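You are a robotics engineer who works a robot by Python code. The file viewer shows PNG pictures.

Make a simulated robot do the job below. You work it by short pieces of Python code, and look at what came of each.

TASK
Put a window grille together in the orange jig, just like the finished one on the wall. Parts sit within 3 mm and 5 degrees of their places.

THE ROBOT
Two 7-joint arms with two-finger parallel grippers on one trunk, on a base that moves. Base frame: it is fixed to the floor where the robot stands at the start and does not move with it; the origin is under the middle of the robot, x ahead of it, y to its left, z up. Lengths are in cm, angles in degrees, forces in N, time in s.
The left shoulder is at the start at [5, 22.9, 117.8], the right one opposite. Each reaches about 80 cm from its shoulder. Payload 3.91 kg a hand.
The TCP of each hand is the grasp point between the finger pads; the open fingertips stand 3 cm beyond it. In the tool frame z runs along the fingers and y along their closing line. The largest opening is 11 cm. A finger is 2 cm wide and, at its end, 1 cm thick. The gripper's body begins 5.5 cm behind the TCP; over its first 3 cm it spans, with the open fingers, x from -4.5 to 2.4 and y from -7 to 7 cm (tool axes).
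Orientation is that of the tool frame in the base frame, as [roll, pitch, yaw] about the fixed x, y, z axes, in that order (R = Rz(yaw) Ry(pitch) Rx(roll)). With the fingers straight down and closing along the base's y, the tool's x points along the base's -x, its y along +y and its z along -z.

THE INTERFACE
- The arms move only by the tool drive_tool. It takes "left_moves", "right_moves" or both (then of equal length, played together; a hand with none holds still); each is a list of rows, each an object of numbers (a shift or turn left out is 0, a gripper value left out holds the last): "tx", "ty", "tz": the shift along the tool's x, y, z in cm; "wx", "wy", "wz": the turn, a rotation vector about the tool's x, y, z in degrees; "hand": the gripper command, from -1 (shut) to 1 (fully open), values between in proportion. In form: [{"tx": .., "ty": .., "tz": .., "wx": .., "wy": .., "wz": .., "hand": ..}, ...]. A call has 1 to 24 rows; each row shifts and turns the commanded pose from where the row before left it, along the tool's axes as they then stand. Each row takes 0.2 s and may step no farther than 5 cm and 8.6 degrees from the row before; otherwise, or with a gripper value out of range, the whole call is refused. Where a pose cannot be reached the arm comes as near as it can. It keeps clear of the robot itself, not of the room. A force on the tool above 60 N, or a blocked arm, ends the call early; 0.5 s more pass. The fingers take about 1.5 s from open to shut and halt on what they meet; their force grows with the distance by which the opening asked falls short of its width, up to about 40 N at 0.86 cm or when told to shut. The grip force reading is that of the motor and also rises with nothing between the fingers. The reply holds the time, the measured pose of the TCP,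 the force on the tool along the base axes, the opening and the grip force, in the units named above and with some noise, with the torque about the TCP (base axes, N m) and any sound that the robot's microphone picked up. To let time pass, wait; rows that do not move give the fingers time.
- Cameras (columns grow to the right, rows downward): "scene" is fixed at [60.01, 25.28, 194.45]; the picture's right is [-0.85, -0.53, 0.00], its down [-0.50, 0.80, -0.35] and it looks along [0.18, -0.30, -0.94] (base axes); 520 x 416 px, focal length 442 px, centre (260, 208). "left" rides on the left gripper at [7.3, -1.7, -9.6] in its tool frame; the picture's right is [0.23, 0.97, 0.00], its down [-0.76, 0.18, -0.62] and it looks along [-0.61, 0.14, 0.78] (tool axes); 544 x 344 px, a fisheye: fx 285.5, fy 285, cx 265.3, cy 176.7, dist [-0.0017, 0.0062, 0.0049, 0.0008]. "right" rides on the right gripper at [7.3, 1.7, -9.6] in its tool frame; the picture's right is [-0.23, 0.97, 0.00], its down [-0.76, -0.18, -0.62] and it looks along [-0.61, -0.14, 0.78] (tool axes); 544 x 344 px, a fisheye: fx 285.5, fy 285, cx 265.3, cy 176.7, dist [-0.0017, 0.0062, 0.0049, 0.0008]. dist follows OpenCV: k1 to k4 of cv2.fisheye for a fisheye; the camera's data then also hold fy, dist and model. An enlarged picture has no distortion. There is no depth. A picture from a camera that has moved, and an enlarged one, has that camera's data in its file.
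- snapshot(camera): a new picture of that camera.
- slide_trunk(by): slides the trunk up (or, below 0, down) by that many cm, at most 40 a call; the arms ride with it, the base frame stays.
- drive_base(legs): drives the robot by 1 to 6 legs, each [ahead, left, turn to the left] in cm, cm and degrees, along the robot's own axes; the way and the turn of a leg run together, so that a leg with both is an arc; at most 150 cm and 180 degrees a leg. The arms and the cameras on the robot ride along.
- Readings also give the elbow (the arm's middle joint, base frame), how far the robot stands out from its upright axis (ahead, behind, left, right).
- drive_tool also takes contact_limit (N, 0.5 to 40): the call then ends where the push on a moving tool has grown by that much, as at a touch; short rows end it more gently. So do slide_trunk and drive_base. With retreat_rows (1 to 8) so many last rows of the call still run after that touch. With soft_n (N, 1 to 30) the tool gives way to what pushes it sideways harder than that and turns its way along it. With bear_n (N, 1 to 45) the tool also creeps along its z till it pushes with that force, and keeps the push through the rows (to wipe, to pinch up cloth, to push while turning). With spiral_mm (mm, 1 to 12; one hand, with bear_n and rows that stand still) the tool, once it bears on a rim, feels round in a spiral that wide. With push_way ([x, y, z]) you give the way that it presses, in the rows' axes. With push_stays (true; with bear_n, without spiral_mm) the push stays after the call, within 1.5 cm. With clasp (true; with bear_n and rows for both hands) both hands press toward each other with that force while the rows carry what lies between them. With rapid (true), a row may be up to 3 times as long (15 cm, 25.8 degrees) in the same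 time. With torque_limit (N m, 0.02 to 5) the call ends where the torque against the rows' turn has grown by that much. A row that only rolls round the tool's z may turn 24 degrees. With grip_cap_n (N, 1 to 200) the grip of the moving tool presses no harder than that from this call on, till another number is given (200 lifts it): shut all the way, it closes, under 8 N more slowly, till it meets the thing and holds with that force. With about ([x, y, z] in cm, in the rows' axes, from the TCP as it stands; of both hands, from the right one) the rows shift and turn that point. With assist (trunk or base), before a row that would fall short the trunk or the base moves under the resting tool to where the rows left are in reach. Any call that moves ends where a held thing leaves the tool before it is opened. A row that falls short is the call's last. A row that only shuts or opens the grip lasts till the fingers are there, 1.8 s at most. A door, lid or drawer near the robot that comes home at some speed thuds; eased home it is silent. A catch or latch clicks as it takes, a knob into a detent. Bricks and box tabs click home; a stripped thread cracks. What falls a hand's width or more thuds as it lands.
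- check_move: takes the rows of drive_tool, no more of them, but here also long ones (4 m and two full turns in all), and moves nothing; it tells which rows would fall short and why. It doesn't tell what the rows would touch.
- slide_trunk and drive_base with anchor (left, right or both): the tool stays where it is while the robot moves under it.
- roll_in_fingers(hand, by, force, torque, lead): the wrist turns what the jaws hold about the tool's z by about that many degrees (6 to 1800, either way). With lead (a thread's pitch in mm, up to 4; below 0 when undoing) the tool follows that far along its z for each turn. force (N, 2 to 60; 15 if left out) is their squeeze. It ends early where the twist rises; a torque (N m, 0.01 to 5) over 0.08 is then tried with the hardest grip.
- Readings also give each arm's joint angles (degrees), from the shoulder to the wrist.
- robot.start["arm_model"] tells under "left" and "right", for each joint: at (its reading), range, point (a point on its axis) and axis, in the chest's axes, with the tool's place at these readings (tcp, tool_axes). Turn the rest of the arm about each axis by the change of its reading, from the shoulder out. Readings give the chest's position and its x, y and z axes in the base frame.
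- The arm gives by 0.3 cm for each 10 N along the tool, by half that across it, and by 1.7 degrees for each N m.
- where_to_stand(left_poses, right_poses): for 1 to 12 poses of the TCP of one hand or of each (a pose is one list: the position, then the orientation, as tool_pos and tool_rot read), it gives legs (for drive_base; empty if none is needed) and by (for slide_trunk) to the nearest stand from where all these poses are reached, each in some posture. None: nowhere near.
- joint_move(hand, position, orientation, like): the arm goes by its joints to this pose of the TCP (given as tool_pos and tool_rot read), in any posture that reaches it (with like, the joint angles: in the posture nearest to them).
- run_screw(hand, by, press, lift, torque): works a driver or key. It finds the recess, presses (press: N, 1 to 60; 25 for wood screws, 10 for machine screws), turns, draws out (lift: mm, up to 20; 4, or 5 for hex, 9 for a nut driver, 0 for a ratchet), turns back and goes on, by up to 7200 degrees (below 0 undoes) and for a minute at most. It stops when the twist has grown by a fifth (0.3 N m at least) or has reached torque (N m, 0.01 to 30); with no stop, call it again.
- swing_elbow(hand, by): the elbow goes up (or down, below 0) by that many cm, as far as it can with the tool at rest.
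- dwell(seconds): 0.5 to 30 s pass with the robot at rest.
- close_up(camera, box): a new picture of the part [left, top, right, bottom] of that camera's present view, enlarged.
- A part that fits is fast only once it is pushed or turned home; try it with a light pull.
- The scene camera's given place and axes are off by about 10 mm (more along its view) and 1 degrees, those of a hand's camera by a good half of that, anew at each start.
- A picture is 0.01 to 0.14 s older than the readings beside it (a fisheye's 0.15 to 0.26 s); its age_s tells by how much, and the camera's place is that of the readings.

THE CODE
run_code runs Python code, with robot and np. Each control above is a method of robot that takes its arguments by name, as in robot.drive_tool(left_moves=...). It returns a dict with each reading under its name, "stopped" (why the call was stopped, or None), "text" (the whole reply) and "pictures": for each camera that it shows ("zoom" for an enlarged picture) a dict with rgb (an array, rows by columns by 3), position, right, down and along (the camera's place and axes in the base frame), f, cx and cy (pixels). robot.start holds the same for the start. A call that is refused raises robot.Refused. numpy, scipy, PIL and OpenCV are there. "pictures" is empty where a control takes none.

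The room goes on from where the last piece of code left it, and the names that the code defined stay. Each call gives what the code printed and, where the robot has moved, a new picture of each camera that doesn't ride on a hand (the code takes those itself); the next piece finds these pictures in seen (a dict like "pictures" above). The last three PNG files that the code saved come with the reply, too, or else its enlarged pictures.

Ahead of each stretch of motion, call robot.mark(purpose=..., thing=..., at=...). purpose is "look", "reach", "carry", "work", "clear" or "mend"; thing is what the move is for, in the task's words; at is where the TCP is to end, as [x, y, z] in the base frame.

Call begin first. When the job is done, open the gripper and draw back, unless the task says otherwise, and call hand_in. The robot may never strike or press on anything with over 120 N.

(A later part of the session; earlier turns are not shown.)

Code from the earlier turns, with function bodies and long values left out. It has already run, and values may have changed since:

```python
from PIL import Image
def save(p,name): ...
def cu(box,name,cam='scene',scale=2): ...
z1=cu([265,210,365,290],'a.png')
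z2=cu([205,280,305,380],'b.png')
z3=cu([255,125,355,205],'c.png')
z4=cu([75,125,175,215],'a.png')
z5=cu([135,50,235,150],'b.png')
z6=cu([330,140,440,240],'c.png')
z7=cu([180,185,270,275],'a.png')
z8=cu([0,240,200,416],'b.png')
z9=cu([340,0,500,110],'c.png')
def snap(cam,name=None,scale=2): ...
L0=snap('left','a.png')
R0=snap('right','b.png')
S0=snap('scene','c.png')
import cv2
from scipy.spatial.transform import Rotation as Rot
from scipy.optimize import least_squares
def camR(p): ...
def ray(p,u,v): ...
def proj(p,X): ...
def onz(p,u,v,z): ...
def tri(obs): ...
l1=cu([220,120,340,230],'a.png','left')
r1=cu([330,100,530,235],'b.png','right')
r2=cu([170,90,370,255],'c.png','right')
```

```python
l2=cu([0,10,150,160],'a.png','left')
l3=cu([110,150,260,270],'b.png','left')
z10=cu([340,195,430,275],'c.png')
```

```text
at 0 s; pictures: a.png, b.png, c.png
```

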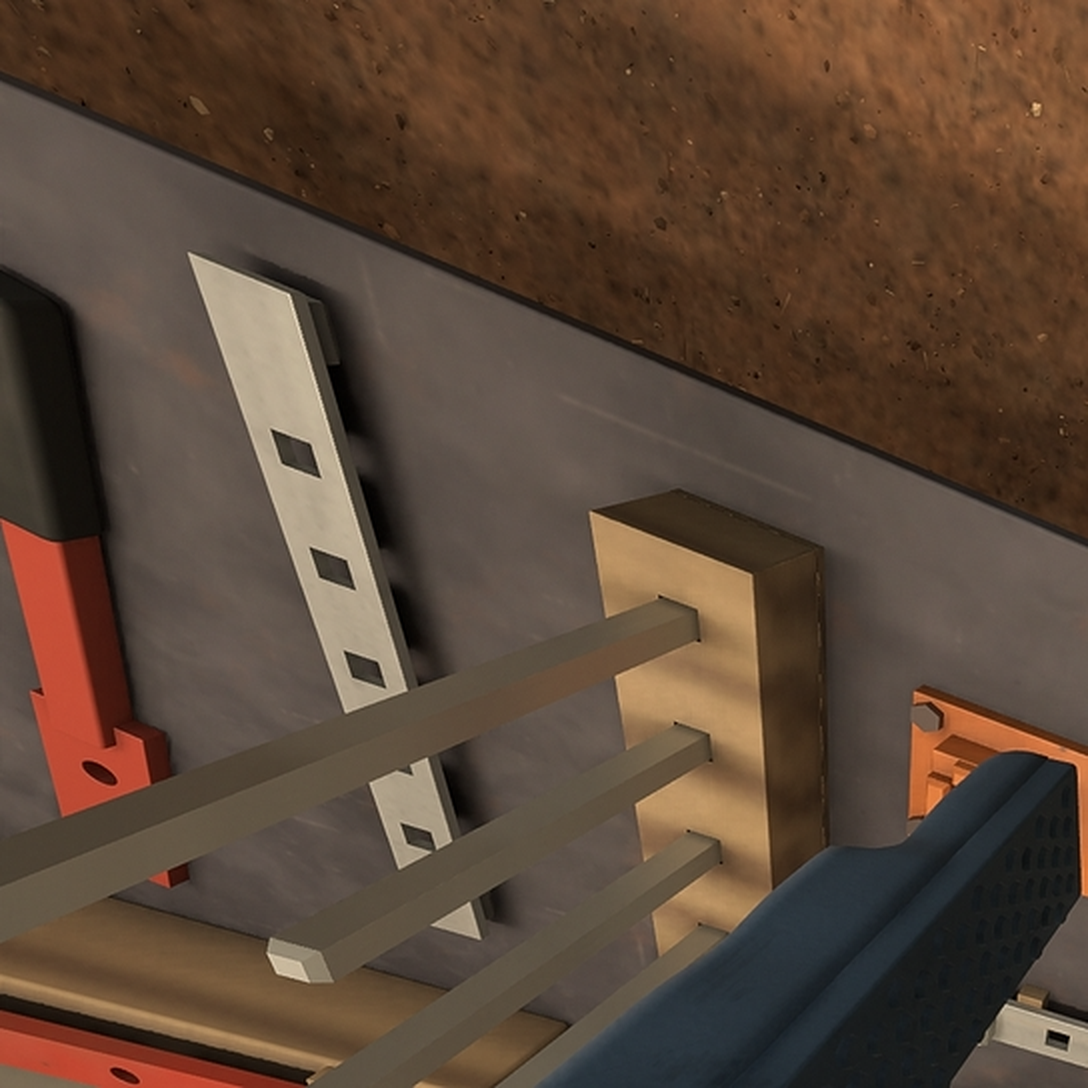

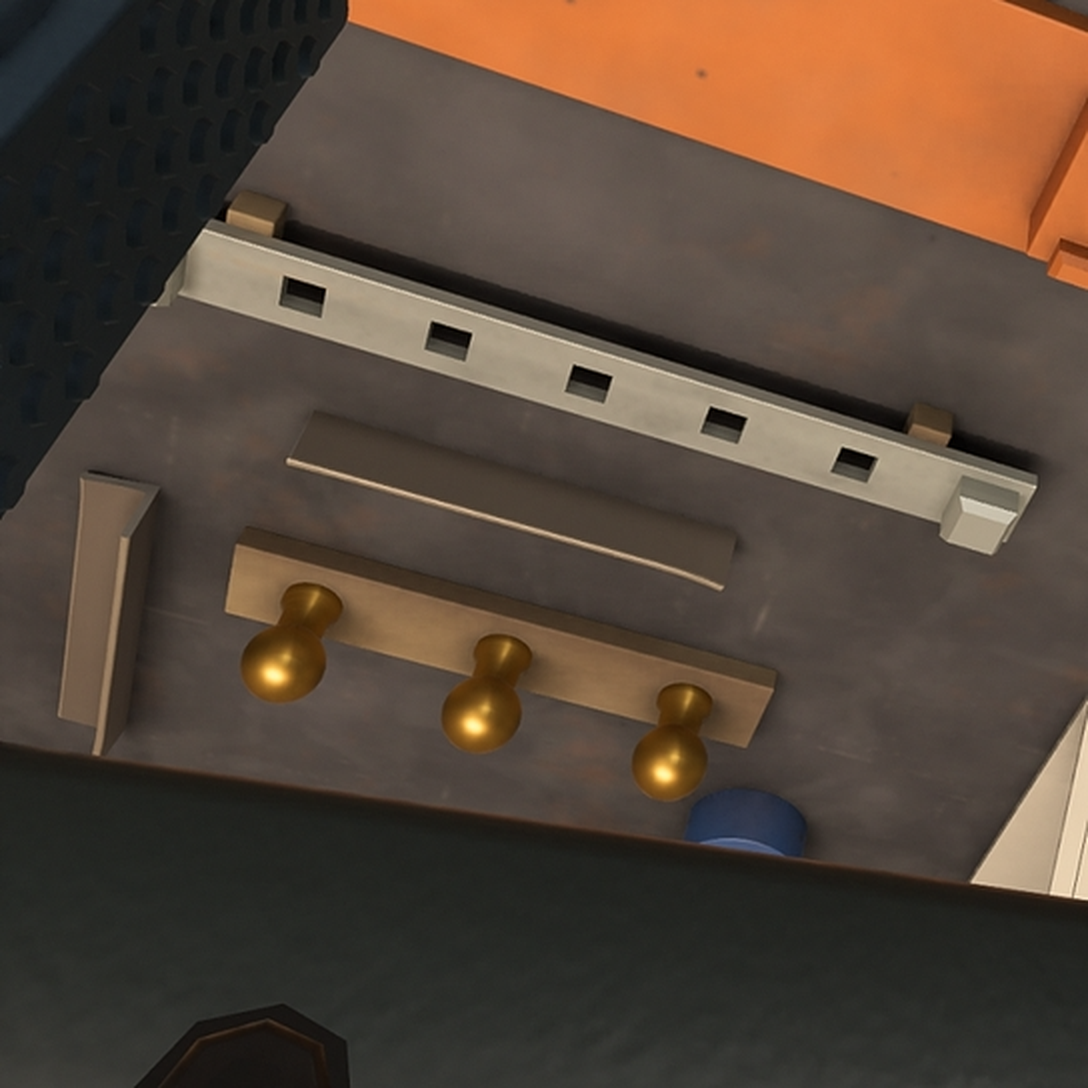

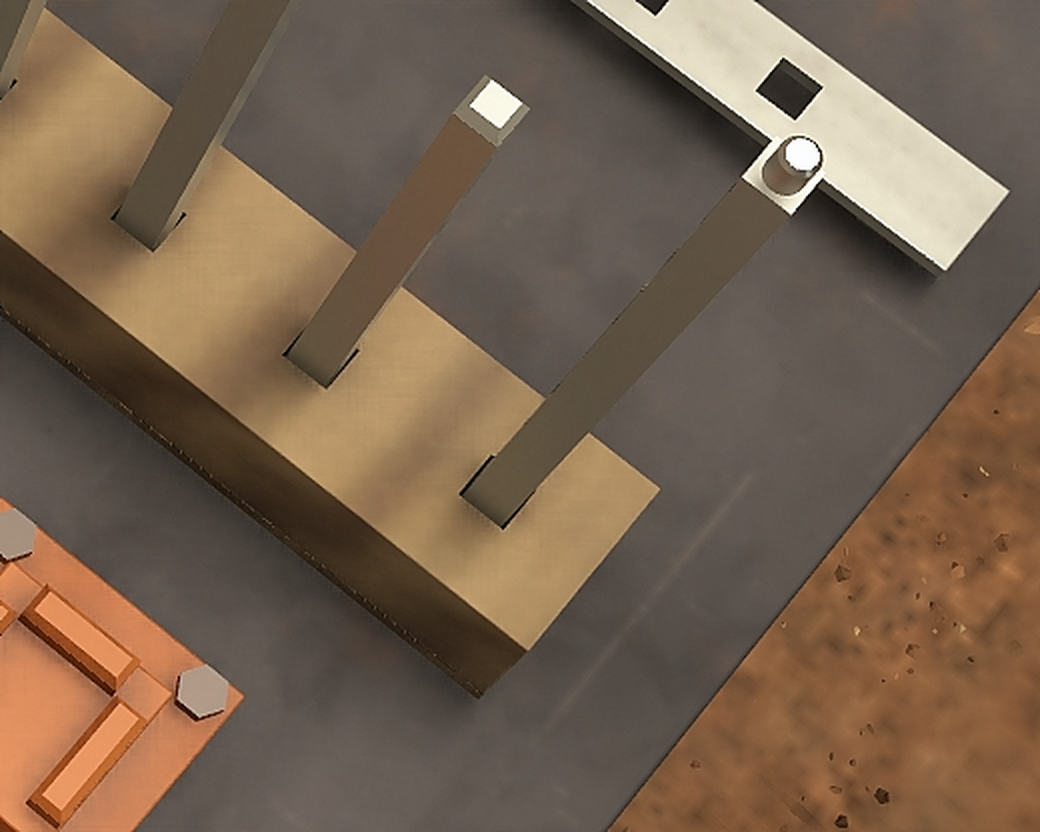

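```python
for p in (z1,z2,z3,z4,z5,z6,z7,z8,z9,z10,S0): p['cam']='scene'
for p in (l1,l2,l3,L0): p['cam']='left'
for p in (r1,r2,R0): p['cam']='right'
OBS={}
def add(n,*o):
    OBS.setdefault(n,[]).extend([(p,u/2,v/2) for p,u,v in o])
add('b_nr',(z1,930,534),(z10,202,690),(r2,1029,395),(r1,119,476),(l2,927,718))
add('b_fr',(z1,738,378),(r2,1001,553),(r1,101,581))
add('b_nl',(z2,631,700),(l1,662,349))
add('b_fl',(z2,475,553),(l1,539,563))
add('t_nr',(z6,911,610),(z10,1010,191),(r2,186,223),(l2,188,253))
add('t_nl',(z6,861,674),(z10,946,270),(r2,293,217),(l2,290,294))
add('t_fr',(z6,191,73),(r2,337,906))
add('t_fl',(z6,137,128),(r2,409,903),(l2,480,940))
add('k_nr',(z10,660,489),(r2,700,317),(l2,590,512))
add('k_nl',(z10,527,650),(r2,909,304),(l2,752,575))
add('k_nl0',(z10,480,697),(r2,874,224),(l2,823,547))
add('u_nl',(z2,295,280),(l1,287,822),(l3,1036,486))
add('u_nr',(z1,403,204),(r2,1024,756),(r1,117,716))
add('u_fr',(z1,317,134),(r2,1015,809),(r1,111,752))
add('u_h5',(z2,392,100),(l3,854,465))
add('u_h1',(z1,210,332),(l3,302,296),(r1,222,730))
add('u_h2',(z1,95,458),(l3,449,341))
add('ball1',(z7,634,215),(l3,283,661));add('ball2',(z7,469,385),(l3,481,712));add('ball3',(z7,299,560),(l3,670,763))
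add('bar2',(z10,497,104),(l2,293,968))
add('jl_ni',(z2,761,517),(l1,367,305),(r1,769,469))
add('jl_no',(z2,643,657),(l1,609,393),(r1,896,462))
add('jl_fi',(z2,631,397),(l1,274,493),(r1,709,562))
CAL={'scene':np.zeros(6),'left':np.zeros(6),'right':np.zeros(6)}
def cor(p,cal=None):
    c=(cal or CAL)[p['cam']]; R=camR(p); U,_,Vt=np.linalg.svd(R); R=U@Vt
    q={k:v for k,v in p.items()}
    q['position']=np.array(p['position'])+R@c[:3]
    R2=R@Rot.from_rotvec(np.radians(c[3:])).as_matrix()
    q['right'],q['down'],q['along']=R2.T; return q
EXTRA=[]
def ba(verbose=True):
    global CAL,PT
    names=[n for n in OBS if len(OBS[n])>1]
    X0=np.array([tri([(cor(p),u,v) for p,u,v in OBS[n]])[0] for n in names])
    cams=['scene','left','right']
    sig={'scene':np.array([.8,.8,1.3,.7,.7,.7]),'left':np.array([.4,.4,.5,.4,.4,.4]),'right':np.array([.4,.4,.5,.4,.4,.4])}
    def f(x,det=False):
        cal={c:x[6*i:6*i+6] for i,c in enumerate(cams)}
        P=dict(zip(names,x[18:].reshape(-1,3))); res=[cal[c]/sig[c] for c in cams]; cache={}; D={}
        for n in names:
            for p,u,v in OBS[n]:
                if id(p) not in cache: cache[id(p)]=cor(p,cal)
                e=proj(cache[id(p)],P[n])[0]-[u,v]
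                s=np.hypot(0.6,p['f']*0.0006)
                res.append(e/s); D.setdefault(n,[]).append(round(float(np.linalg.norm(e)),1))
        for g in EXTRA: res.append(np.atleast_1d(g(P,cal)))
        if det: return cal,P,D
        return np.concatenate(res)
    x0=np.concatenate([CAL[c] for c in cams]+[X0.ravel()])
    s=least_squares(f,x0,loss='soft_l1',f_scale=2)
    CAL,PT,D=f(s.x,True)
    cov=np.linalg.pinv(s.jac.T@s.jac); sd=np.sqrt(np.diag(cov))
    for i,c in enumerate(cams): print(c,CAL[c],sd[6*i:6*i+6])
    if verbose:
        for i,n in enumerate(names): print(n,PT[n],sd[18+3*i:21+3*i],D[n])
def same_z(ns,s=0.03): return lambda P,c: (np.array([P[n][2] for n in ns])-np.mean([P[n][2] for n in ns]))/s
EXTRA=[same_z(['b_nr','b_fr','b_nl','b_fl']),same_z(['t_nr','t_nl','t_fr','t_fl']),same_z(['u_nl','u_nr','u_fr','u_h5','u_h1','u_h2']),same_z(['ball1','ball2','ball3']),same_z(['jl_ni','jl_no','jl_fi']),same_z(['k_nr','k_nl'])]
ba()
```

```text
scene [-0.02  0.27 -1.38  0.12 -0.39 -0.14] [0.58 0.59 0.97 0.29 0.23 0.28]
left [-0.41  0.04  0.78 -0.15 -0.23 -0.75] [0.36 0.29 0.46 0.18 0.23 0.24]
right [ 0.13 -0.15 -0.7   0.06 -0.1   0.23] [0.36 0.31 0.47 0.22 0.24 0.24]
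b_nr [ 53.81 -10.11  82.09] [0.47 0.35 0.7 ] [0.1, 0.1, 0.3, 0.5, 0.2]
b_fr [ 59.85 -11.1   82.09] [0.52 0.36 0.7 ] [0.4, 0.3, 0.3]
b_nl [59.51 23.49 82.09] [0.52 0.49 0.7 ] [0.1, 0.1]
b_fl [65.57 22.52 82.1 ] [0.57 0.49 0.7 ] [1.0, 0.5]
t_nr [ 42.3  -32.77  82.84] [0.43 0.5  0.71] [0.2, 0.6, 0.1, 0.2]
t_nl [ 42.78 -29.87  82.85] [0.42 0.47 0.71] [0.5, 0.6, 0.7, 0.3]
t_fr [ 71.46 -37.73  82.84] [0.67 0.59 0.71] [0.5, 0.2]
t_fl [ 71.98 -34.87  82.83] [0.67 0.56 0.71] [0.7, 0.3, 0.1]
k_nr [ 46.8  -19.5   85.73] [0.42 0.38 0.66] [0.6, 0.1, 0.1]
k_nl [ 47.7  -14.09  85.73] [0.42 0.35 0.66] [0.8, 0.2, 0.3]
k_nl0 [ 47.67 -14.07  80.93] [0.43 0.36 0.71] [0.1, 0.1, 0.2]
u_nl [74.37 18.74 82.49] [0.66 0.48 0.7 ] [0.4, 0.3, 0.1]
u_nr [ 69.41 -10.57  82.49] [0.6  0.38 0.7 ] [1.7, 0.3, 0.3]
u_fr [ 72.27 -10.97  82.5 ] [0.63 0.39 0.7 ] [0.7, 0.1, 0.1]
u_h5 [74.88 12.66 82.5 ] [0.66 0.44 0.7 ] [0.3, 0.2]
u_h1 [71.85 -4.92 82.5 ] [0.63 0.38 0.7 ] [0.5, 0.5, 0.3]
u_h2 [72.62 -0.52 82.5 ] [0.63 0.38 0.7 ] [0.2, 0.1]
ball1 [87.31 -5.55 84.58] [0.79 0.42 0.69] [0.5, 0.3]
ball2 [88.47  1.29 84.58] [0.81 0.43 0.69] [0.3, 0.2]
ball3 [89.69  8.16 84.59] [0.82 0.45 0.69] [0.9, 0.6]
bar2 [ 55.57 -18.25 102.97] [0.46 0.37 0.52] [0.9, 0.2]
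jl_ni [58.97 17.17 83.59] [0.51 0.43 0.69] [0.8, 0.1, 0.4]
jl_no [59.83 22.37 83.6 ] [0.52 0.48 0.69] [0.5, 0.1, 0.2]
jl_fi [63.95 16.35 83.61] [0.55 0.43 0.69] [0.3, 0.4, 0.4]
at 0 s; pictures: none, as the robot has not moved
```

```python
def Z(p,u,v,z): return onz(cor(p),u/2,v/2,z)
def vert(p,u,v,xy):
    o,d=ray(cor(p),u/2,v/2); t=((np.array(xy[:2])-o[:2])@d[:2])/(d[:2]@d[:2]); X=o+t*d; return X,np.linalg.norm(X[:2]-xy[:2])
zk=PT['k_nr'][2]
# hole corners (left corner, right corner, front corner) and tops
items={'bar1':(z10,(459,493),(535,490),(503,530),(801,153),(783,172)),
'bar2':(z10,(283,355),(359,351),(327,388),(497,104),(492,110)),
'bar3':(z6,(193,632),(253,629),(227,658),(368,361),(359,379)),
'bar4':(z6,(58,526),(117,522),(92,552),(180,296),(178,303)),
'bar5':(z3,(610,683),(684,679),(651,714),(757,302),(749,328)),
'post1':(z3,(385,534),(528,527),(463,596),(489,350),(489,350)),
'post2':(z3,(185,376),(328,369),(262,436),(271,181),(271,181))}
for n,(p,a,b,c,t,s) in items.items():
    A,B,C=Z(p,*a,zk),Z(p,*b,zk),Z(p,*c,zk); m=(A+B)/2
    print(n,m,'hole',np.linalg.norm(A-C).round(2),np.linalg.norm(B-C).round(2),'top',vert(p,*t,m),'sh',vert(p,*s,m))
z11=cu([95,50,175,130],'a.png')
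z12=cu([300,140,380,220],'b.png')
```

```text
bar1 [ 50.16 -17.28  85.73] hole 1.38 1.36 top (array([ 50.27, -17.3 , 109.77]), np.float64(0.1044622355206927)) sh (array([ 50.27, -17.31, 108.65]), np.float64(0.11315463597211436))
bar2 [ 55.51 -18.18  85.73] hole 1.34 1.31 top (array([ 55.56, -18.18, 103.18]), np.float64(0.0441321830047395)) sh (array([ 55.57, -18.18, 102.8 ]), np.float64(0.05621403136461568))
bar3 [ 60.88 -19.1   85.73] hole 1.34 1.32 top (array([ 60.97, -19.1 , 106.87]), np.float64(0.0834244642877807)) sh (array([ 60.95, -19.1 , 105.71]), np.float64(0.06307448632425879))
bar4 [ 66.26 -20.    85.73] hole 1.37 1.34 top (array([ 66.31, -19.99, 103.14]), np.float64(0.04953072747474796)) sh (array([ 66.29, -20.  , 102.69]), np.float64(0.026956835183243426))
bar5 [ 71.61 -20.91  85.73] hole 1.34 1.33 top (array([ 71.68, -20.89, 106.84]), np.float64(0.07048363920123242)) sh (array([ 71.68, -20.89, 105.61]), np.float64(0.07584899245457026))
post1 [ 77.95 -21.98  85.73] hole 2.67 2.64 top (array([ 77.97, -21.98,  96.15]), np.float64(0.018230231773368525)) sh (array([ 77.97, -21.98,  96.15]), np.float64(0.018230231773368525))
post2 [ 84.79 -23.14  85.73] hole 2.68 2.65 top (array([ 84.81, -23.13,  96.14]), np.float64(0.022080089441000785)) sh (array([ 84.81, -23.13,  96.14]), np.float64(0.022080089441000785))
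at 0 s; pictures: a.png, b.png
```

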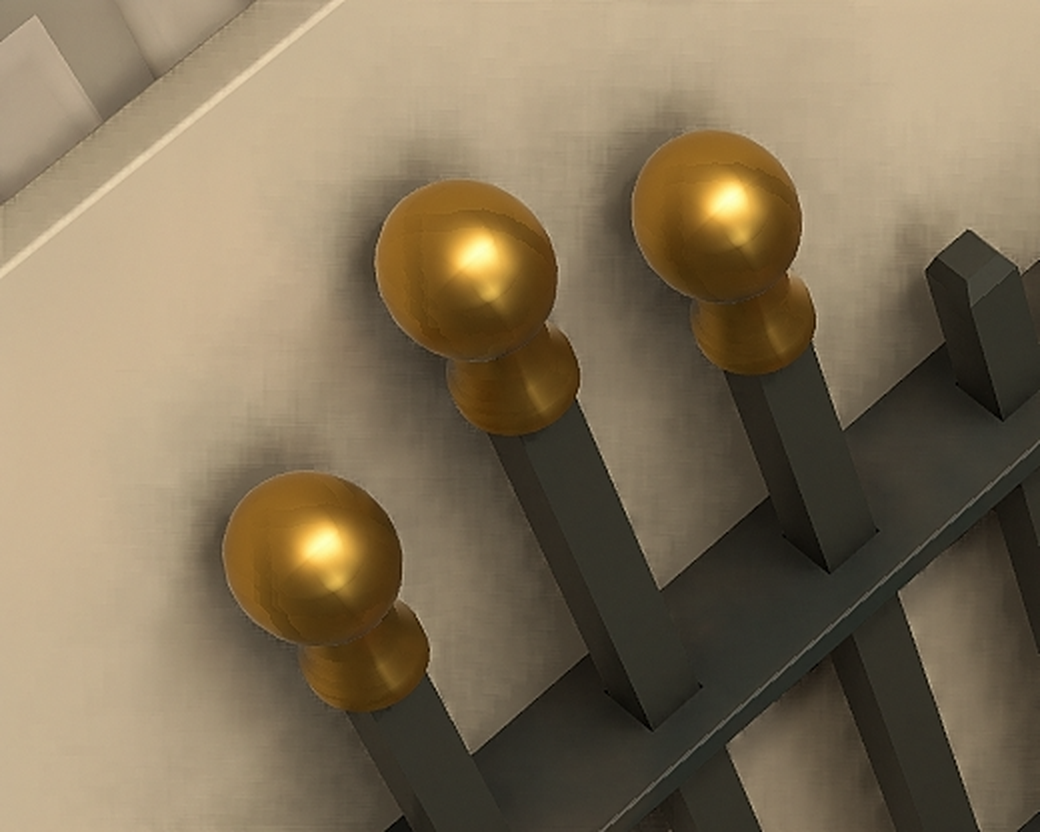

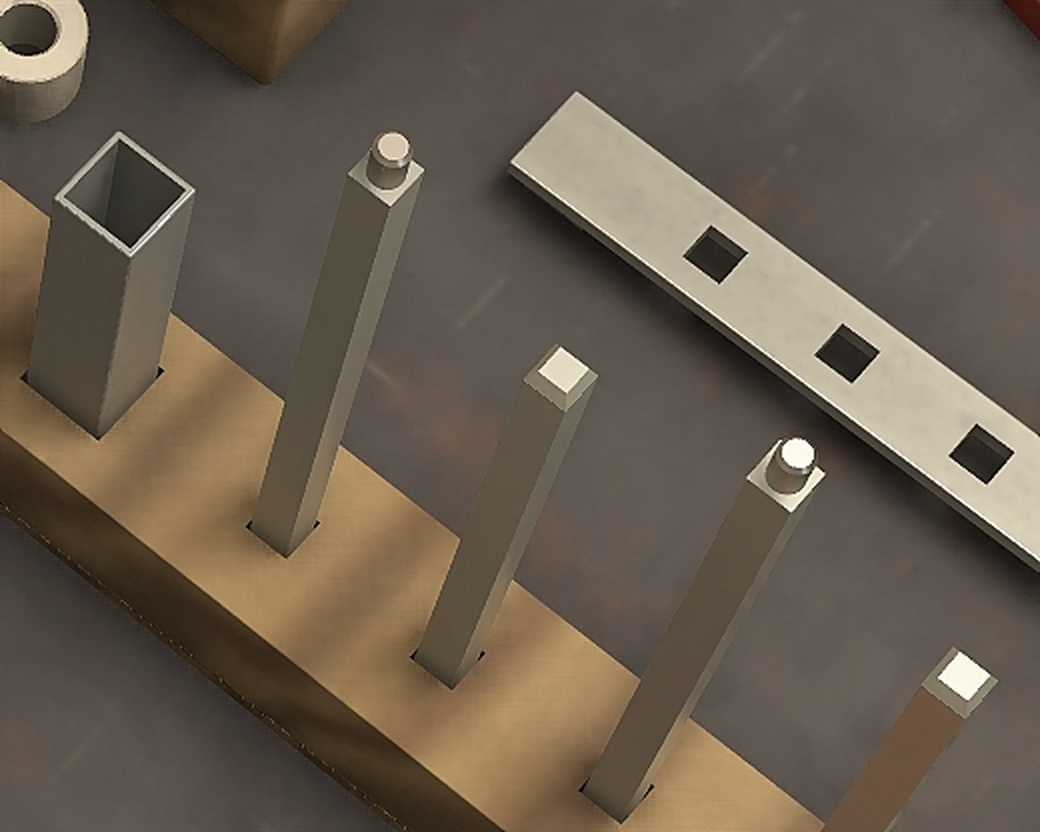

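```python
l4=cu([180,30,260,90],'a.png','left',1)
r4=cu([300,45,380,105],'b.png','right',1)
z13=cu([380,300,520,416],'c.png')
A=np.array([np.cos(np.radians(-9.63)),np.sin(np.radians(-9.63)),0]); Lf=np.array([-A[1],A[0],0]); UP=np.array([0,0,1.])
def al(X): X=np.array(X); return np.array([X@A,X@Lf,X[2]])
def W(a,l,z): return a*A+l*Lf+z*UP
for n in PT: print(n,al(PT[n]))
print('edge',al(Z(z10,1040,290,80.9)),al(Z(z10,610,830,80.9)))
print('wall',al(Z(z7,228,0,80.9)),al(Z(z7,0,218,80.9)))
print('broom',al(tri([(cor(L0),432/2,110/2),(cor(R0),653/2,140/2)])[0]))
print('leg',al(tri([(cor(L0),760/2,163/2),(cor(R0),946/2,79/2)])[0]),al(Z(R0,190,108,0)))
```

```text
b_nr [54.74 -0.96 82.09]
b_fr [60.86 -0.93 82.09]
b_nl [54.75 33.12 82.09]
b_fl [60.88 33.17 82.1 ]
t_nr [ 47.19 -25.23  82.84]
t_nl [ 47.17 -22.29  82.85]
t_fr [ 76.76 -25.24  82.84]
t_fl [ 76.8  -22.34  82.83]
k_nr [ 49.4  -11.4   85.73]
k_nl [49.39 -5.91 85.73]
k_nl0 [49.35 -5.9  80.93]
u_nl [70.19 30.92 82.49]
u_nr [70.19  1.19 82.49]
u_fr [73.09  1.28 82.5 ]
u_h5 [71.71 25.   82.5 ]
u_h1 [71.66  7.17 82.5 ]
u_h2 [71.69 11.64 82.5 ]
ball1 [87.01  9.13 84.58]
ball2 [87.01 16.07 84.58]
ball3 [87.06 23.05 84.59]
bar2 [ 57.84  -8.7  102.97]
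jl_ni [55.26 26.79 83.59]
jl_no [55.25 32.06 83.6 ]
jl_fi [60.31 26.82 83.61]
edge [ 44.89 -24.5   80.9 ] [44.88 -5.32 80.9 ]
wall [102.16  11.38  80.9 ] [102.26  20.99  80.9 ]
broom [67.17  8.56  3.07]
leg [47.59 81.58  2.15] [ 48.02 -95.1    0.  ]
at 0 s; pictures: a.png, b.png, c.png
```

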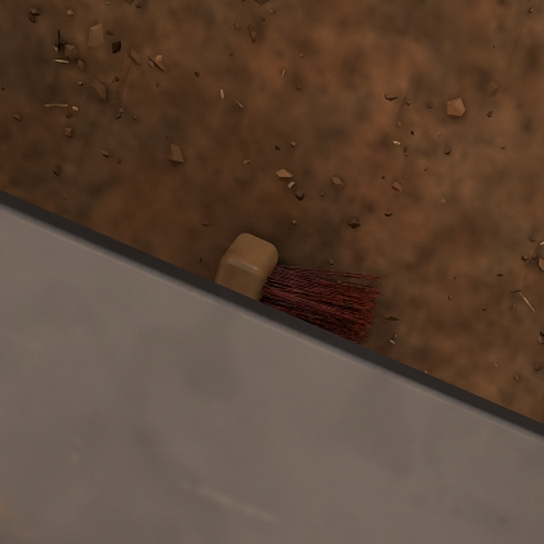

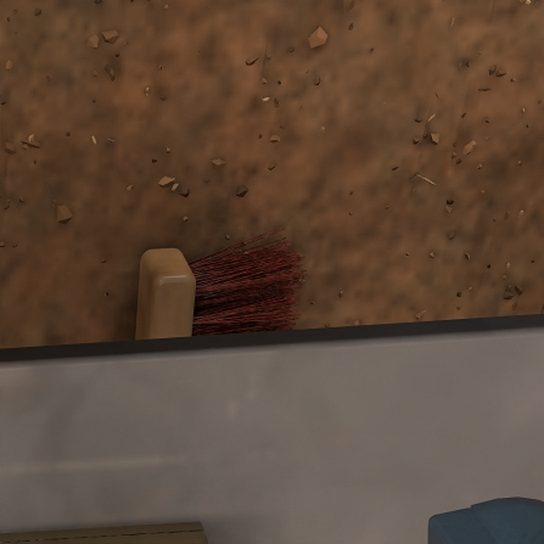

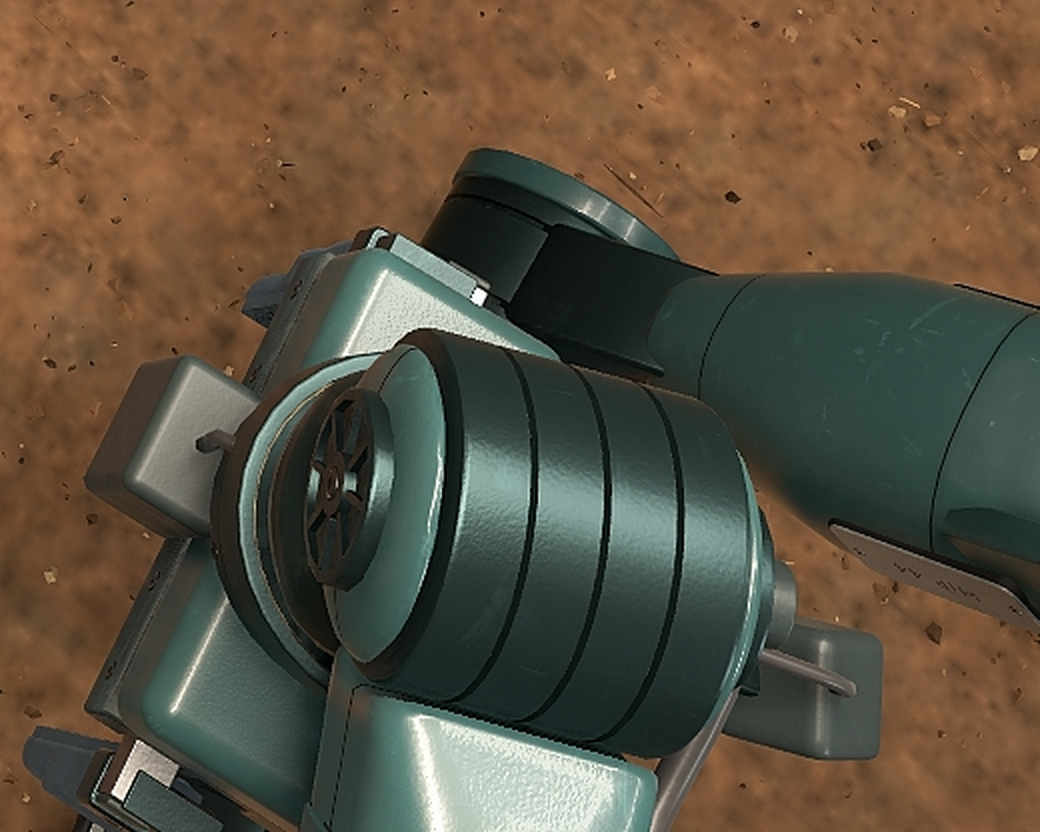

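```python
BY=-9.63
def Rt(psi,tilt=0):
    return Rot.from_euler('z',BY+psi,degrees=True).as_matrix()@np.diag([-1.,1,-1])@Rot.from_euler('y',tilt,degrees=True).as_matrix()
def eul(R): return Rot.from_matrix(R).as_euler('xyz',degrees=True)
def mat(e): return Rot.from_euler('xyz',e,degrees=True).as_matrix()
def pose(a,l,z,psi,tilt=0): return [float(v) for v in list(W(a,l,z))+list(eul(Rt(psi,tilt)))]
KP={'urail':(71.7,16,84.3,-90),'jig':(57.8,16,86,-90),'post1':(80.5,-8.7,95,-180),'post2':(87.5,-8.7,95,-180),'post2up':(87.5,-8.7,102,-180),'pl':(57.8,29.5,98,-180),'pr':(57.8,2.6,98,-180),'trail':(62,-23.8,84.5,-180),'tj':(57.8,16,102,-90),'bar1':(52.4,-8.7,107,-180),'bar1up':(57.8,16,126,-180),'bar4up':(57.8,7,122,-180),'bar4dn':(57.8,7,103,-180),'ball3':(87,23,86,-180),'ball1':(87,9,86,-180),'ballp':(57.8,16,114,-180)}
for ks in (['urail','jig','post2','pl','pr','trail','bar1','bar1up','bar4dn'],['ball3','ball1','ballp']):
    r=robot.where_to_stand(right_poses=[pose(*KP[k]) for k in ks]); print(r['text'])
for a in (95,100,105,110,120):
    r=robot.where_to_stand(right_poses=[pose(a,0,95,-180)]); print(a,r['text'])
AM=robot.start['arm_model']
def fk(q,h='right'):
    m=AM[h]; R=np.eye(3); t=np.zeros(3); pts=[]
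    for i in range(7):
        p=np.array(m['point'][i]); ax=np.array(m['axis'][i]); ax=ax/np.linalg.norm(ax)
        pts.append(R@p+t)
        Ri=Rot.from_rotvec(ax*np.radians(q[i]-m['at'][i])).as_matrix()
        t=t+R@(p-Ri@p); R=R@Ri
    return R@np.array(m['tcp'])+t,R@np.array(m['tool_axes']).T,np.array(pts)
# model on the wall
for zz in (120,125,130,135):
    print(zz,al(Z(z4,128,366,zz)),al(Z(z4,228,456,zz)),al(Z(z5,625,116,zz)),al(Z(z5,712,184,zz)))
```

```text
legs: [[30.0, 15.0, 0.0]]
by: -10.0
legs: [[30.0, 22.5, 0.0], [0.0, 0.0, 15.0]]
by: -10.0
95 legs: [[22.5, -7.5, 0.0], [0.0, 0.0, 60.0]]
by: -10.0
100 legs: [[22.5, -7.5, 0.0], [0.0, 0.0, 60.0]]
by: -10.0
105 legs: None
by: None
110 legs: None
by: None
120 legs: None
by: None
120 [104.64  30.62 120.  ] [101.55  30.59 120.  ] [104.62  -0.47 120.  ] [101.56  -0.44 120.  ]
125 [101.33  30.95 125.  ] [ 98.44  30.92 125.  ] [101.3    1.91 125.  ] [ 98.44   1.94 125.  ]
130 [ 98.01  31.27 130.  ] [ 95.32  31.24 130.  ] [ 97.99   4.29 130.  ] [ 95.33   4.32 130.  ]
135 [ 94.69  31.59 135.  ] [ 92.21  31.57 135.  ] [ 94.67   6.67 135.  ] [ 92.22   6.69 135.  ]
at 0 s; pictures: scene
```

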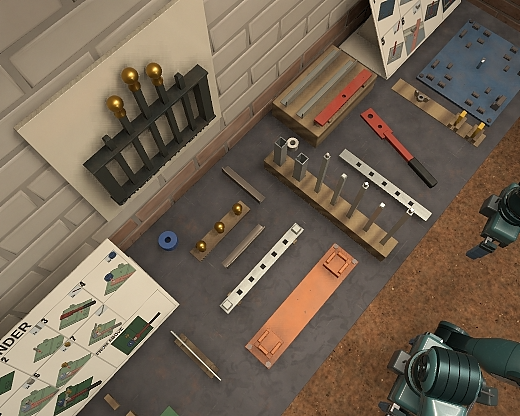

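```python
def onA(p,u,v,a):
    o,d=ray(cor(p),u/2,v/2); t=(a-o@A)/(d@A); return al(o+t*d)
print('model rail',onA(z4,178,411,101.1),'short',onA(z4,346,113,101.1),onA(z11,974,256,101.1),'balls',onA(z11,312,558,101.1),onA(z11,466,270,101.1),onA(z11,717,216,101.1),'base',onA(z11,365,650,101.1),onA(z11,513,372,101.1))
rng=np.array(AM['right']['range'])
def ik(p,R,q0,h='right'):
    def f(q):
        t,Rq,_=fk(q,h)
        m=np.minimum(q-rng[:,0],rng[:,1]-q)
        return np.concatenate([(t-p)*10,np.degrees(Rot.from_matrix(R.T@Rq).as_rotvec())*10,np.maximum(0,20-m)**2*0.002,(q-q0)*0.0005])
    s=least_squares(f,np.clip(q0,rng[:,0]+1,rng[:,1]-1),bounds=(rng[:,0],rng[:,1]),max_nfev=150)
    return s.x,np.linalg.norm(s.fun[:6])/10
def chest(a,l,hd,z):
    return W(a,l,z),Rot.from_euler('z',BY+hd,degrees=True).as_matrix()
import time
for st in [(24,22,15,124),(22,24,25,124)]:
    c,Rc=chest(*st); print(st,c)
    for k,v in KP.items():
        q,e=ik(Rc.T@(W(*v[:3])-c),Rc.T@Rt(v[3]),np.array([80,53,-55,100,-80,100,0.]))
        print('  ',k,q.round(0),round(e,2),'elbow',al(c+Rc@fk(q)[2][3]).round(0))
```

```text
Traceback (most recent call last):
  File "code12", line 3, in <module>
    print('model rail',onA(z4,178,411,101.1),'short',onA(z4,346,113,101.1),onA(z11,974,256,101.1),'balls',onA(z11,312,558,101.1),onA(z11,466,270,101.1),onA(z11,717,216,101.1),'base',onA(z11,365,650,101.1),onA(z11,513,372,101.1))
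                                                                           ~~~^^^^^^^^^^^^^^^^^^^
  File "code12", line 2, in onA
    o,d=ray(cor(p),u/2,v/2); t=(a-o@A)/(d@A); return al(o+t*d)
            ~~~^^^
  File "code8", line 31, in cor
    c=(cal or CAL)[p['cam']]; R=camR(p); U,_,Vt=np.linalg.svd(R); R=U@Vt
                   ~^^^^^^^
KeyError: 'cam'
at 0 s; pictures: none, as the robot has not moved
```

```python
z11['cam']='scene';z12['cam']='scene';z13['cam']='scene'
def show(p,name,scale=2):
    im=Image.fromarray(np.asarray(p['rgb']).astype('uint8'))
    im=im.resize((im.width*scale,im.height*scale),Image.LANCZOS); im.save(name)
def cu(box,name=None,cam='scene',scale=2):
    r=robot.close_up(camera=cam,box=[float(b) for b in box]); p=r['pictures']['zoom']; p['cam']=cam
    if name: show(p,name,scale)
    return p
def snap(cam,name=None,scale=2):
    r=robot.snapshot(camera=cam); p=r['pictures'][cam]; p['cam']=cam
    if name: show(p,name,scale)
    return p
print('model rail',onA(z4,178,411,101.1),'short',onA(z4,346,113,101.1),onA(z11,974,256,101.1),'balls',onA(z11,312,558,101.1),onA(z11,466,270,101.1),onA(z11,717,216,101.1),'base',onA(z11,365,650,101.1),onA(z11,513,372,101.1))
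rng=np.array(AM['right']['range'])
def ik(p,R,q0,h='right'):
    def f(q):
        t,Rq,_=fk(q,h)
        m=np.minimum(q-rng[:,0],rng[:,1]-q)
        return np.concatenate([(t-p)*1,np.degrees(Rot.from_matrix(R.T@Rq).as_rotvec())*1,np.maximum(0,20-m)**2*0.001,(q-q0)*0.0003])
    s=least_squares(f,np.clip(q0,rng[:,0]+1,rng[:,1]-1),bounds=(rng[:,0],rng[:,1]),max_nfev=100)
    return s.x,np.linalg.norm(s.fun[:6])
def chest(a,l,hd,z):
    return W(a,l,z),Rot.from_euler('z',BY+hd,degrees=True).as_matrix()
import time
t0=time.time()
for st in [(24,22,15,124),(22,24,25,124)]:
    c,Rc=chest(*st); print(st,c)
    for k,v in KP.items():
        q,e=ik(Rc.T@(W(*v[:3])-c),Rc.T@Rt(v[3]),np.array([80,53,-55,100,-80,100,0.]))
        print('  ',k,q.round(0),round(e,2),'elbow',al(c+Rc@fk(q)[2][3]).round(0))
print(time.time()-t0)
```

```text
model rail [101.1   30.81 123.09] short [101.1   24.79 126.87] [101.1    6.84 126.74] balls [101.1   20.41 132.38] [101.1   15.94 135.34] [101.1   11.45 132.33] base [101.1   20.37 129.65] [101.1   15.91 132.67]
(24, 22, 15, 124) [ 27.34  17.68 124.  ]
   urail [  57.   39.  -83.   93. -116.   78.  -20.] 0.0 elbow [ 60. -11. 111.]
   jig [  51.   45.  -86.  121. -126.   84.    3.] 0.0 elbow [ 58. -14. 109.]
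   post1 [  60.   67.  -68.   84. -101.   84.   31.] 0.0 elbow [ 54. -22. 118.]
   post2 [  67.   54.  -68.   61. -103.   85.   20.] 0.0 elbow [ 59. -17. 117.]
   post2up [  73.   56.  -67.   64. -102.   94.   21.] 0.0 elbow [ 59. -18. 119.]
   pl [  71.   20.  -84.  113. -107.   96.  106.] 0.0 elbow [ 64.   0. 114.]
   pr [  43.   78.  -59.  141. -107.   88.   76.] 0.02 elbow [ 49. -26. 119.]
   trail [ 49.  97. -95. 100. -94.  45.  20.] 0.0 elbow [ 42. -29. 125.]
   tj [ 74.  47. -80. 134. -99.  96.  11.] 0.0 elbow [ 61. -14. 118.]
   bar1 [ 32. 130. -45. 144. -73.  60.  39.] 2.23 elbow [ 33. -25. 141.]
   bar1up [133.  44. -95. 119. -51.  97.  91.] 0.0 elbow [ 57. -14. 140.]
   bar4up [ 142.   63. -108.  130.  -54.   97.   81.] 0.0 elbow [ 52. -22. 136.]
   bar4dn [ 64.  68. -67. 142. -97.  96.  86.] 0.02 elbow [ 54. -23. 119.]
   ball3 [  68.    8.  -78.   32. -109.   76.   39.] 0.0 elbow [ 63.   6. 113.]
   ball1 [  63.   32.  -73.   54. -110.   78.   36.] 0.0 elbow [ 62.  -7. 112.]
   ballp [102.  47. -83. 131. -73.  96. 101.] 0.0 elbow [ 62. -14. 129.]
(22, 24, 25, 124) [ 25.7   19.98 124.  ]
   urail [  52.   56.  -79.  100. -115.   74.  -19.] 0.0 elbow [ 60. -10. 113.]
   jig [  45.   61.  -83.  127. -127.   78.    4.] 0.0 elbow [ 58. -13. 112.]
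   post1 [ 58.  83. -72.  85. -93.  76.  27.] 0.0 elbow [ 54. -20. 122.]
   post2 [ 61.  69. -67.  63. -97.  82.  17.] 0.0 elbow [ 59. -16. 119.]
   post2up [ 68.  72. -65.  66. -98.  91.  18.] 0.0 elbow [ 58. -16. 121.]
   pl [  68.   36.  -80.  122. -107.   96.  108.] 0.0 elbow [ 65.   1. 114.]
   pr [  49.  101.  -72.  144. -104.   71.   71.] 0.03 elbow [ 47. -24. 127.]
   trail [  55.  106. -109.   95.  -82.   37.    9.] 0.0 elbow [ 44. -25. 127.]
   tj [ 63.  65. -69. 141. -99.  96.   8.] 0.02 elbow [ 60. -14. 118.]
   bar1 [ 95. 135. -87. 144. -86.  97.  34.] 1.08 elbow [ 27. -24. 122.]
   bar1up [ 152.   57. -114.  125.  -48.   98.   88.] 0.0 elbow [ 55. -13. 140.]
   bar4up [ 158.   80. -119.  134.  -55.  109.   82.] 0.01 elbow [ 52. -21. 130.]
   bar4dn [ -4.  94.  -3. 144. -93.  83.  79.] 0.87 elbow [ 51. -22. 126.]
   ball3 [  64.   29.  -73.   50. -110.   78.   44.] 0.0 elbow [ 65.   4. 112.]
   ball1 [  58.   49.  -70.   62. -106.   76.   37.] 0.0 elbow [ 63.  -7. 113.]
   ballp [109.  66. -88. 138. -71.  97.  98.] 0.01 elbow [ 60. -14. 129.]
1.9502251148223877
at 0 s; pictures: none, as the robot has not moved
```

```python
from scipy.spatial.transform import Slerp
ST=dict(robot.start)
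def upd(r):
    for k,v in r.items():
        if k not in('pictures',): ST[k]=v
    return r
def cur(h): return np.array(ST[h+'_tool_pos'],float),mat(ST[h+'_tool_rot'])
def rep(hs=('left','right')):
    print('t',ST['t'],'stopped',ST.get('stopped'))
    for h in hs:
        p,R=cur(h); e=eul(R)
        print(h,al(p),'psi',round((e[2]-180-BY+180)%360-180,2),'zaxis(a,l deg)',np.degrees(al(R[:,2])[:2]),'F',al(ST[h+'_contact_force']),'M',al(ST[h+'_moment']),'open',ST[h+'_opening'],ST[h+'_gripper_force'],'elbow',al(ST[h+'_elbow']).round(0),'q',np.round(ST[h+'_joint angles']))
def mark(purpose,thing,at): robot.mark(purpose=purpose,thing=thing,at=[float(v) for v in at])
mark('reach','bottom rail',[62.8,18,126.1])
r=upd(robot.slide_trunk(by=10)); rep()
r=upd(robot.drive_base(legs=[[23.5,4,0]])); print(r['text']); rep()
L1=snap('left','a.png');R1=snap('right','b.png')
```

```text
t 1.8 stopped None
left [ 36.55  20.29 126.16] psi 9.73 zaxis(a,l deg) [ 0. -0.] F [-0.05 -0.31 -0.4 ] M [-0.    0.01 -0.01] open 11.02 0.2 elbow [ 22.  45. 137.] q [ 109.   39.  -80.  107.  -69.  106. -107.]
right [ 38.62 -15.67 119.5 ] psi 9.63 zaxis(a,l deg) [ 0. -0.] F [ 0.28  0.15 -0.8 ] M [ 0.02 -0.02  0.02] open 11.0 0.1 elbow [ 33. -42. 125.] q [  80.   53.  -56.  124.  -80.  115. -109.]
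t: 3.9
left_tool_pos: [62.75, 17.77, 126.1]
left_tool_rot: [-180.0, 0.0, -179.9]
left_contact_force: [-0.1, 0.2, -0.3]
left_moment: [0.02, 0.04, -0.01]
left_opening: 11.02
left_gripper_force: 0.0
left_joint angles: [108.9, 38.6, -80.1, 107.1, -68.9, 105.7, -107.3]
left_elbow: [52.26, 44.75, 136.42]
right_tool_pos: [58.92, -17.8, 119.54]
right_tool_rot: [-180.0, 0.1, 180.0]
right_contact_force: [0.1, -0.1, -0.7]
right_moment: [-0.01, 0.02, -0.03]
right_opening: 11.0
right_gripper_force: 0.1
right_joint angles: [80.0, 53.2, -55.6, 123.7, -79.9, 115.2, -109.1]
right_elbow: [48.13, -42.7, 125.43]
trunk travel left (down, up): [-49.8, 0.5]
robot x, y, heading: [23.4, 3.96, 0.2]
stands out: [43.8, 29.5, 47.0, 53.6]
chest position: [23.63, 3.99, 127.79]
chest axes: [[1.0, 0.0001, -0.0004], [-0.0001, 1.0, -0.0001], [0.0004, 0.0001, 1.0]]
t 3.9 stopped None
left [ 58.89  28.02 126.1 ] psi 9.73 zaxis(a,l deg) [ 0. -0.] F [-0.13  0.18 -0.3 ] M [ 0.01  0.04 -0.01] open 11.02 0.0 elbow [ 44.  53. 136.] q [ 109.   39.  -80.  107.  -69.  106. -107.]
right [ 61.07  -7.69 119.54] psi 9.63 zaxis(a,l deg) [0.1  0.02] F [ 0.12 -0.08 -0.7 ] M [-0.01  0.02 -0.03] open 11.0 0.1 elbow [ 55. -34. 125.] q [  80.   53.  -56.  124.  -80.  115. -109.]
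at 4 s; pictures: scene, a.png, b.png
```

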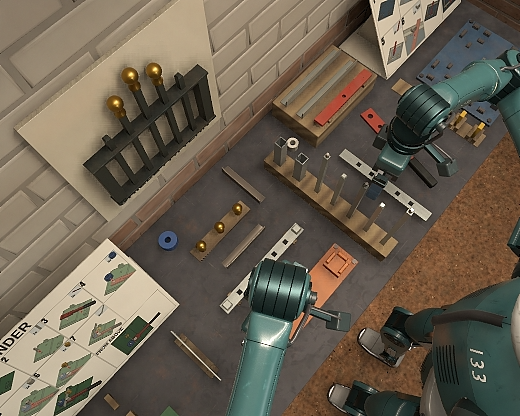

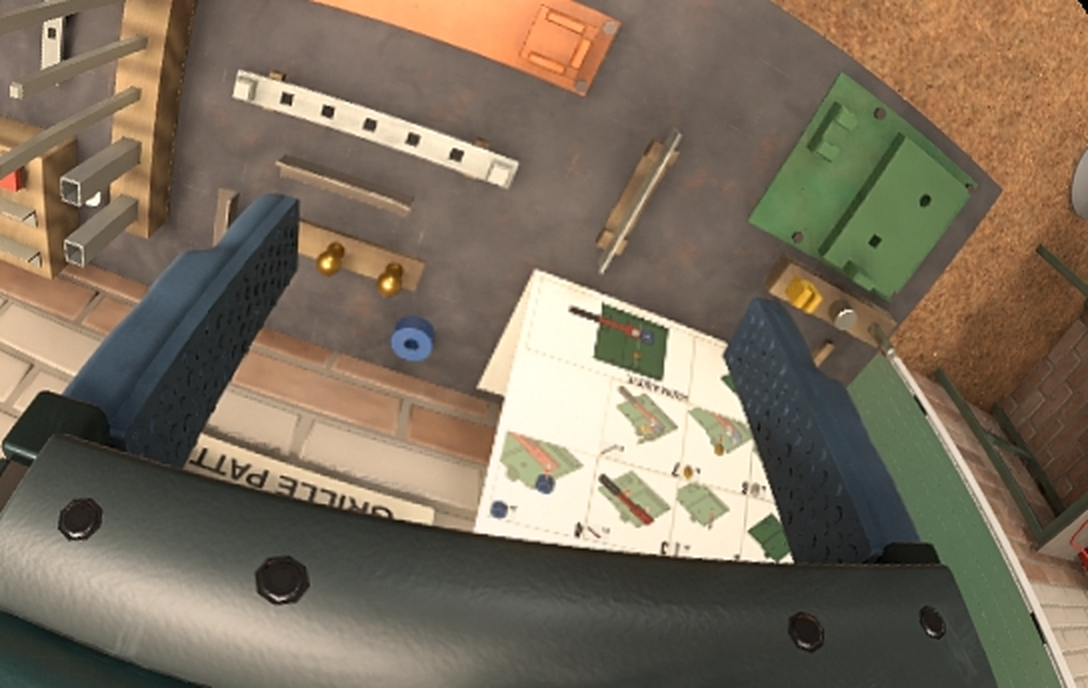

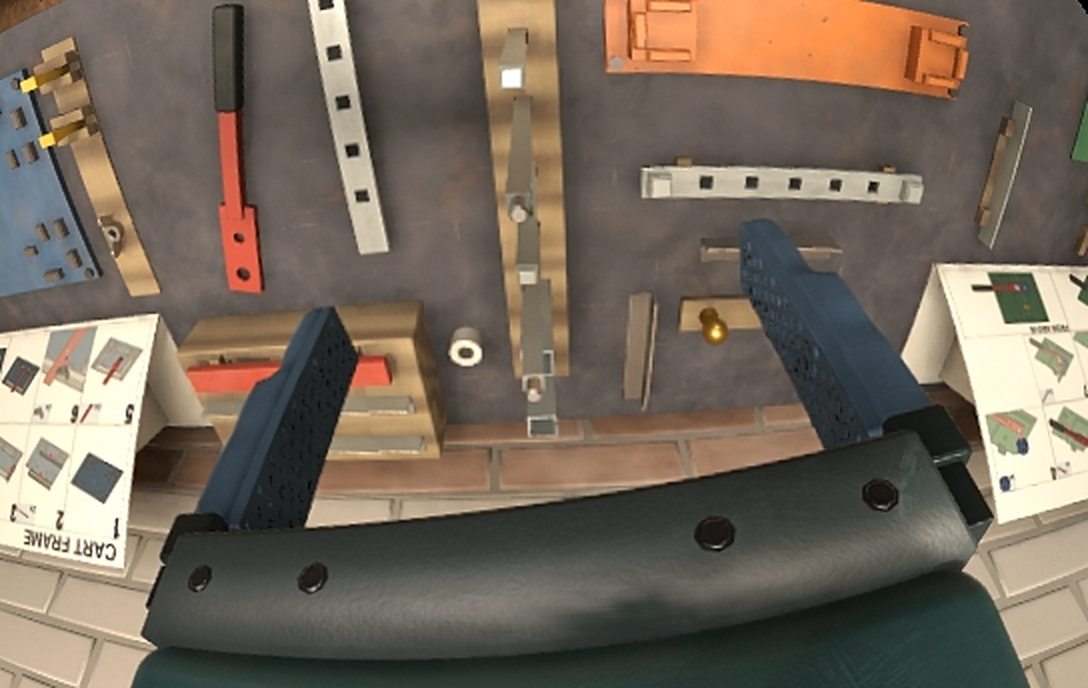

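```python
l5=cu([105,0,320,160],'a.png','left')
r5=cu([295,0,490,130],'b.png','right')
r6=cu([150,15,340,225],'c.png','right')
```

```text
at 4 s; pictures: a.png, b.png, c.png
```

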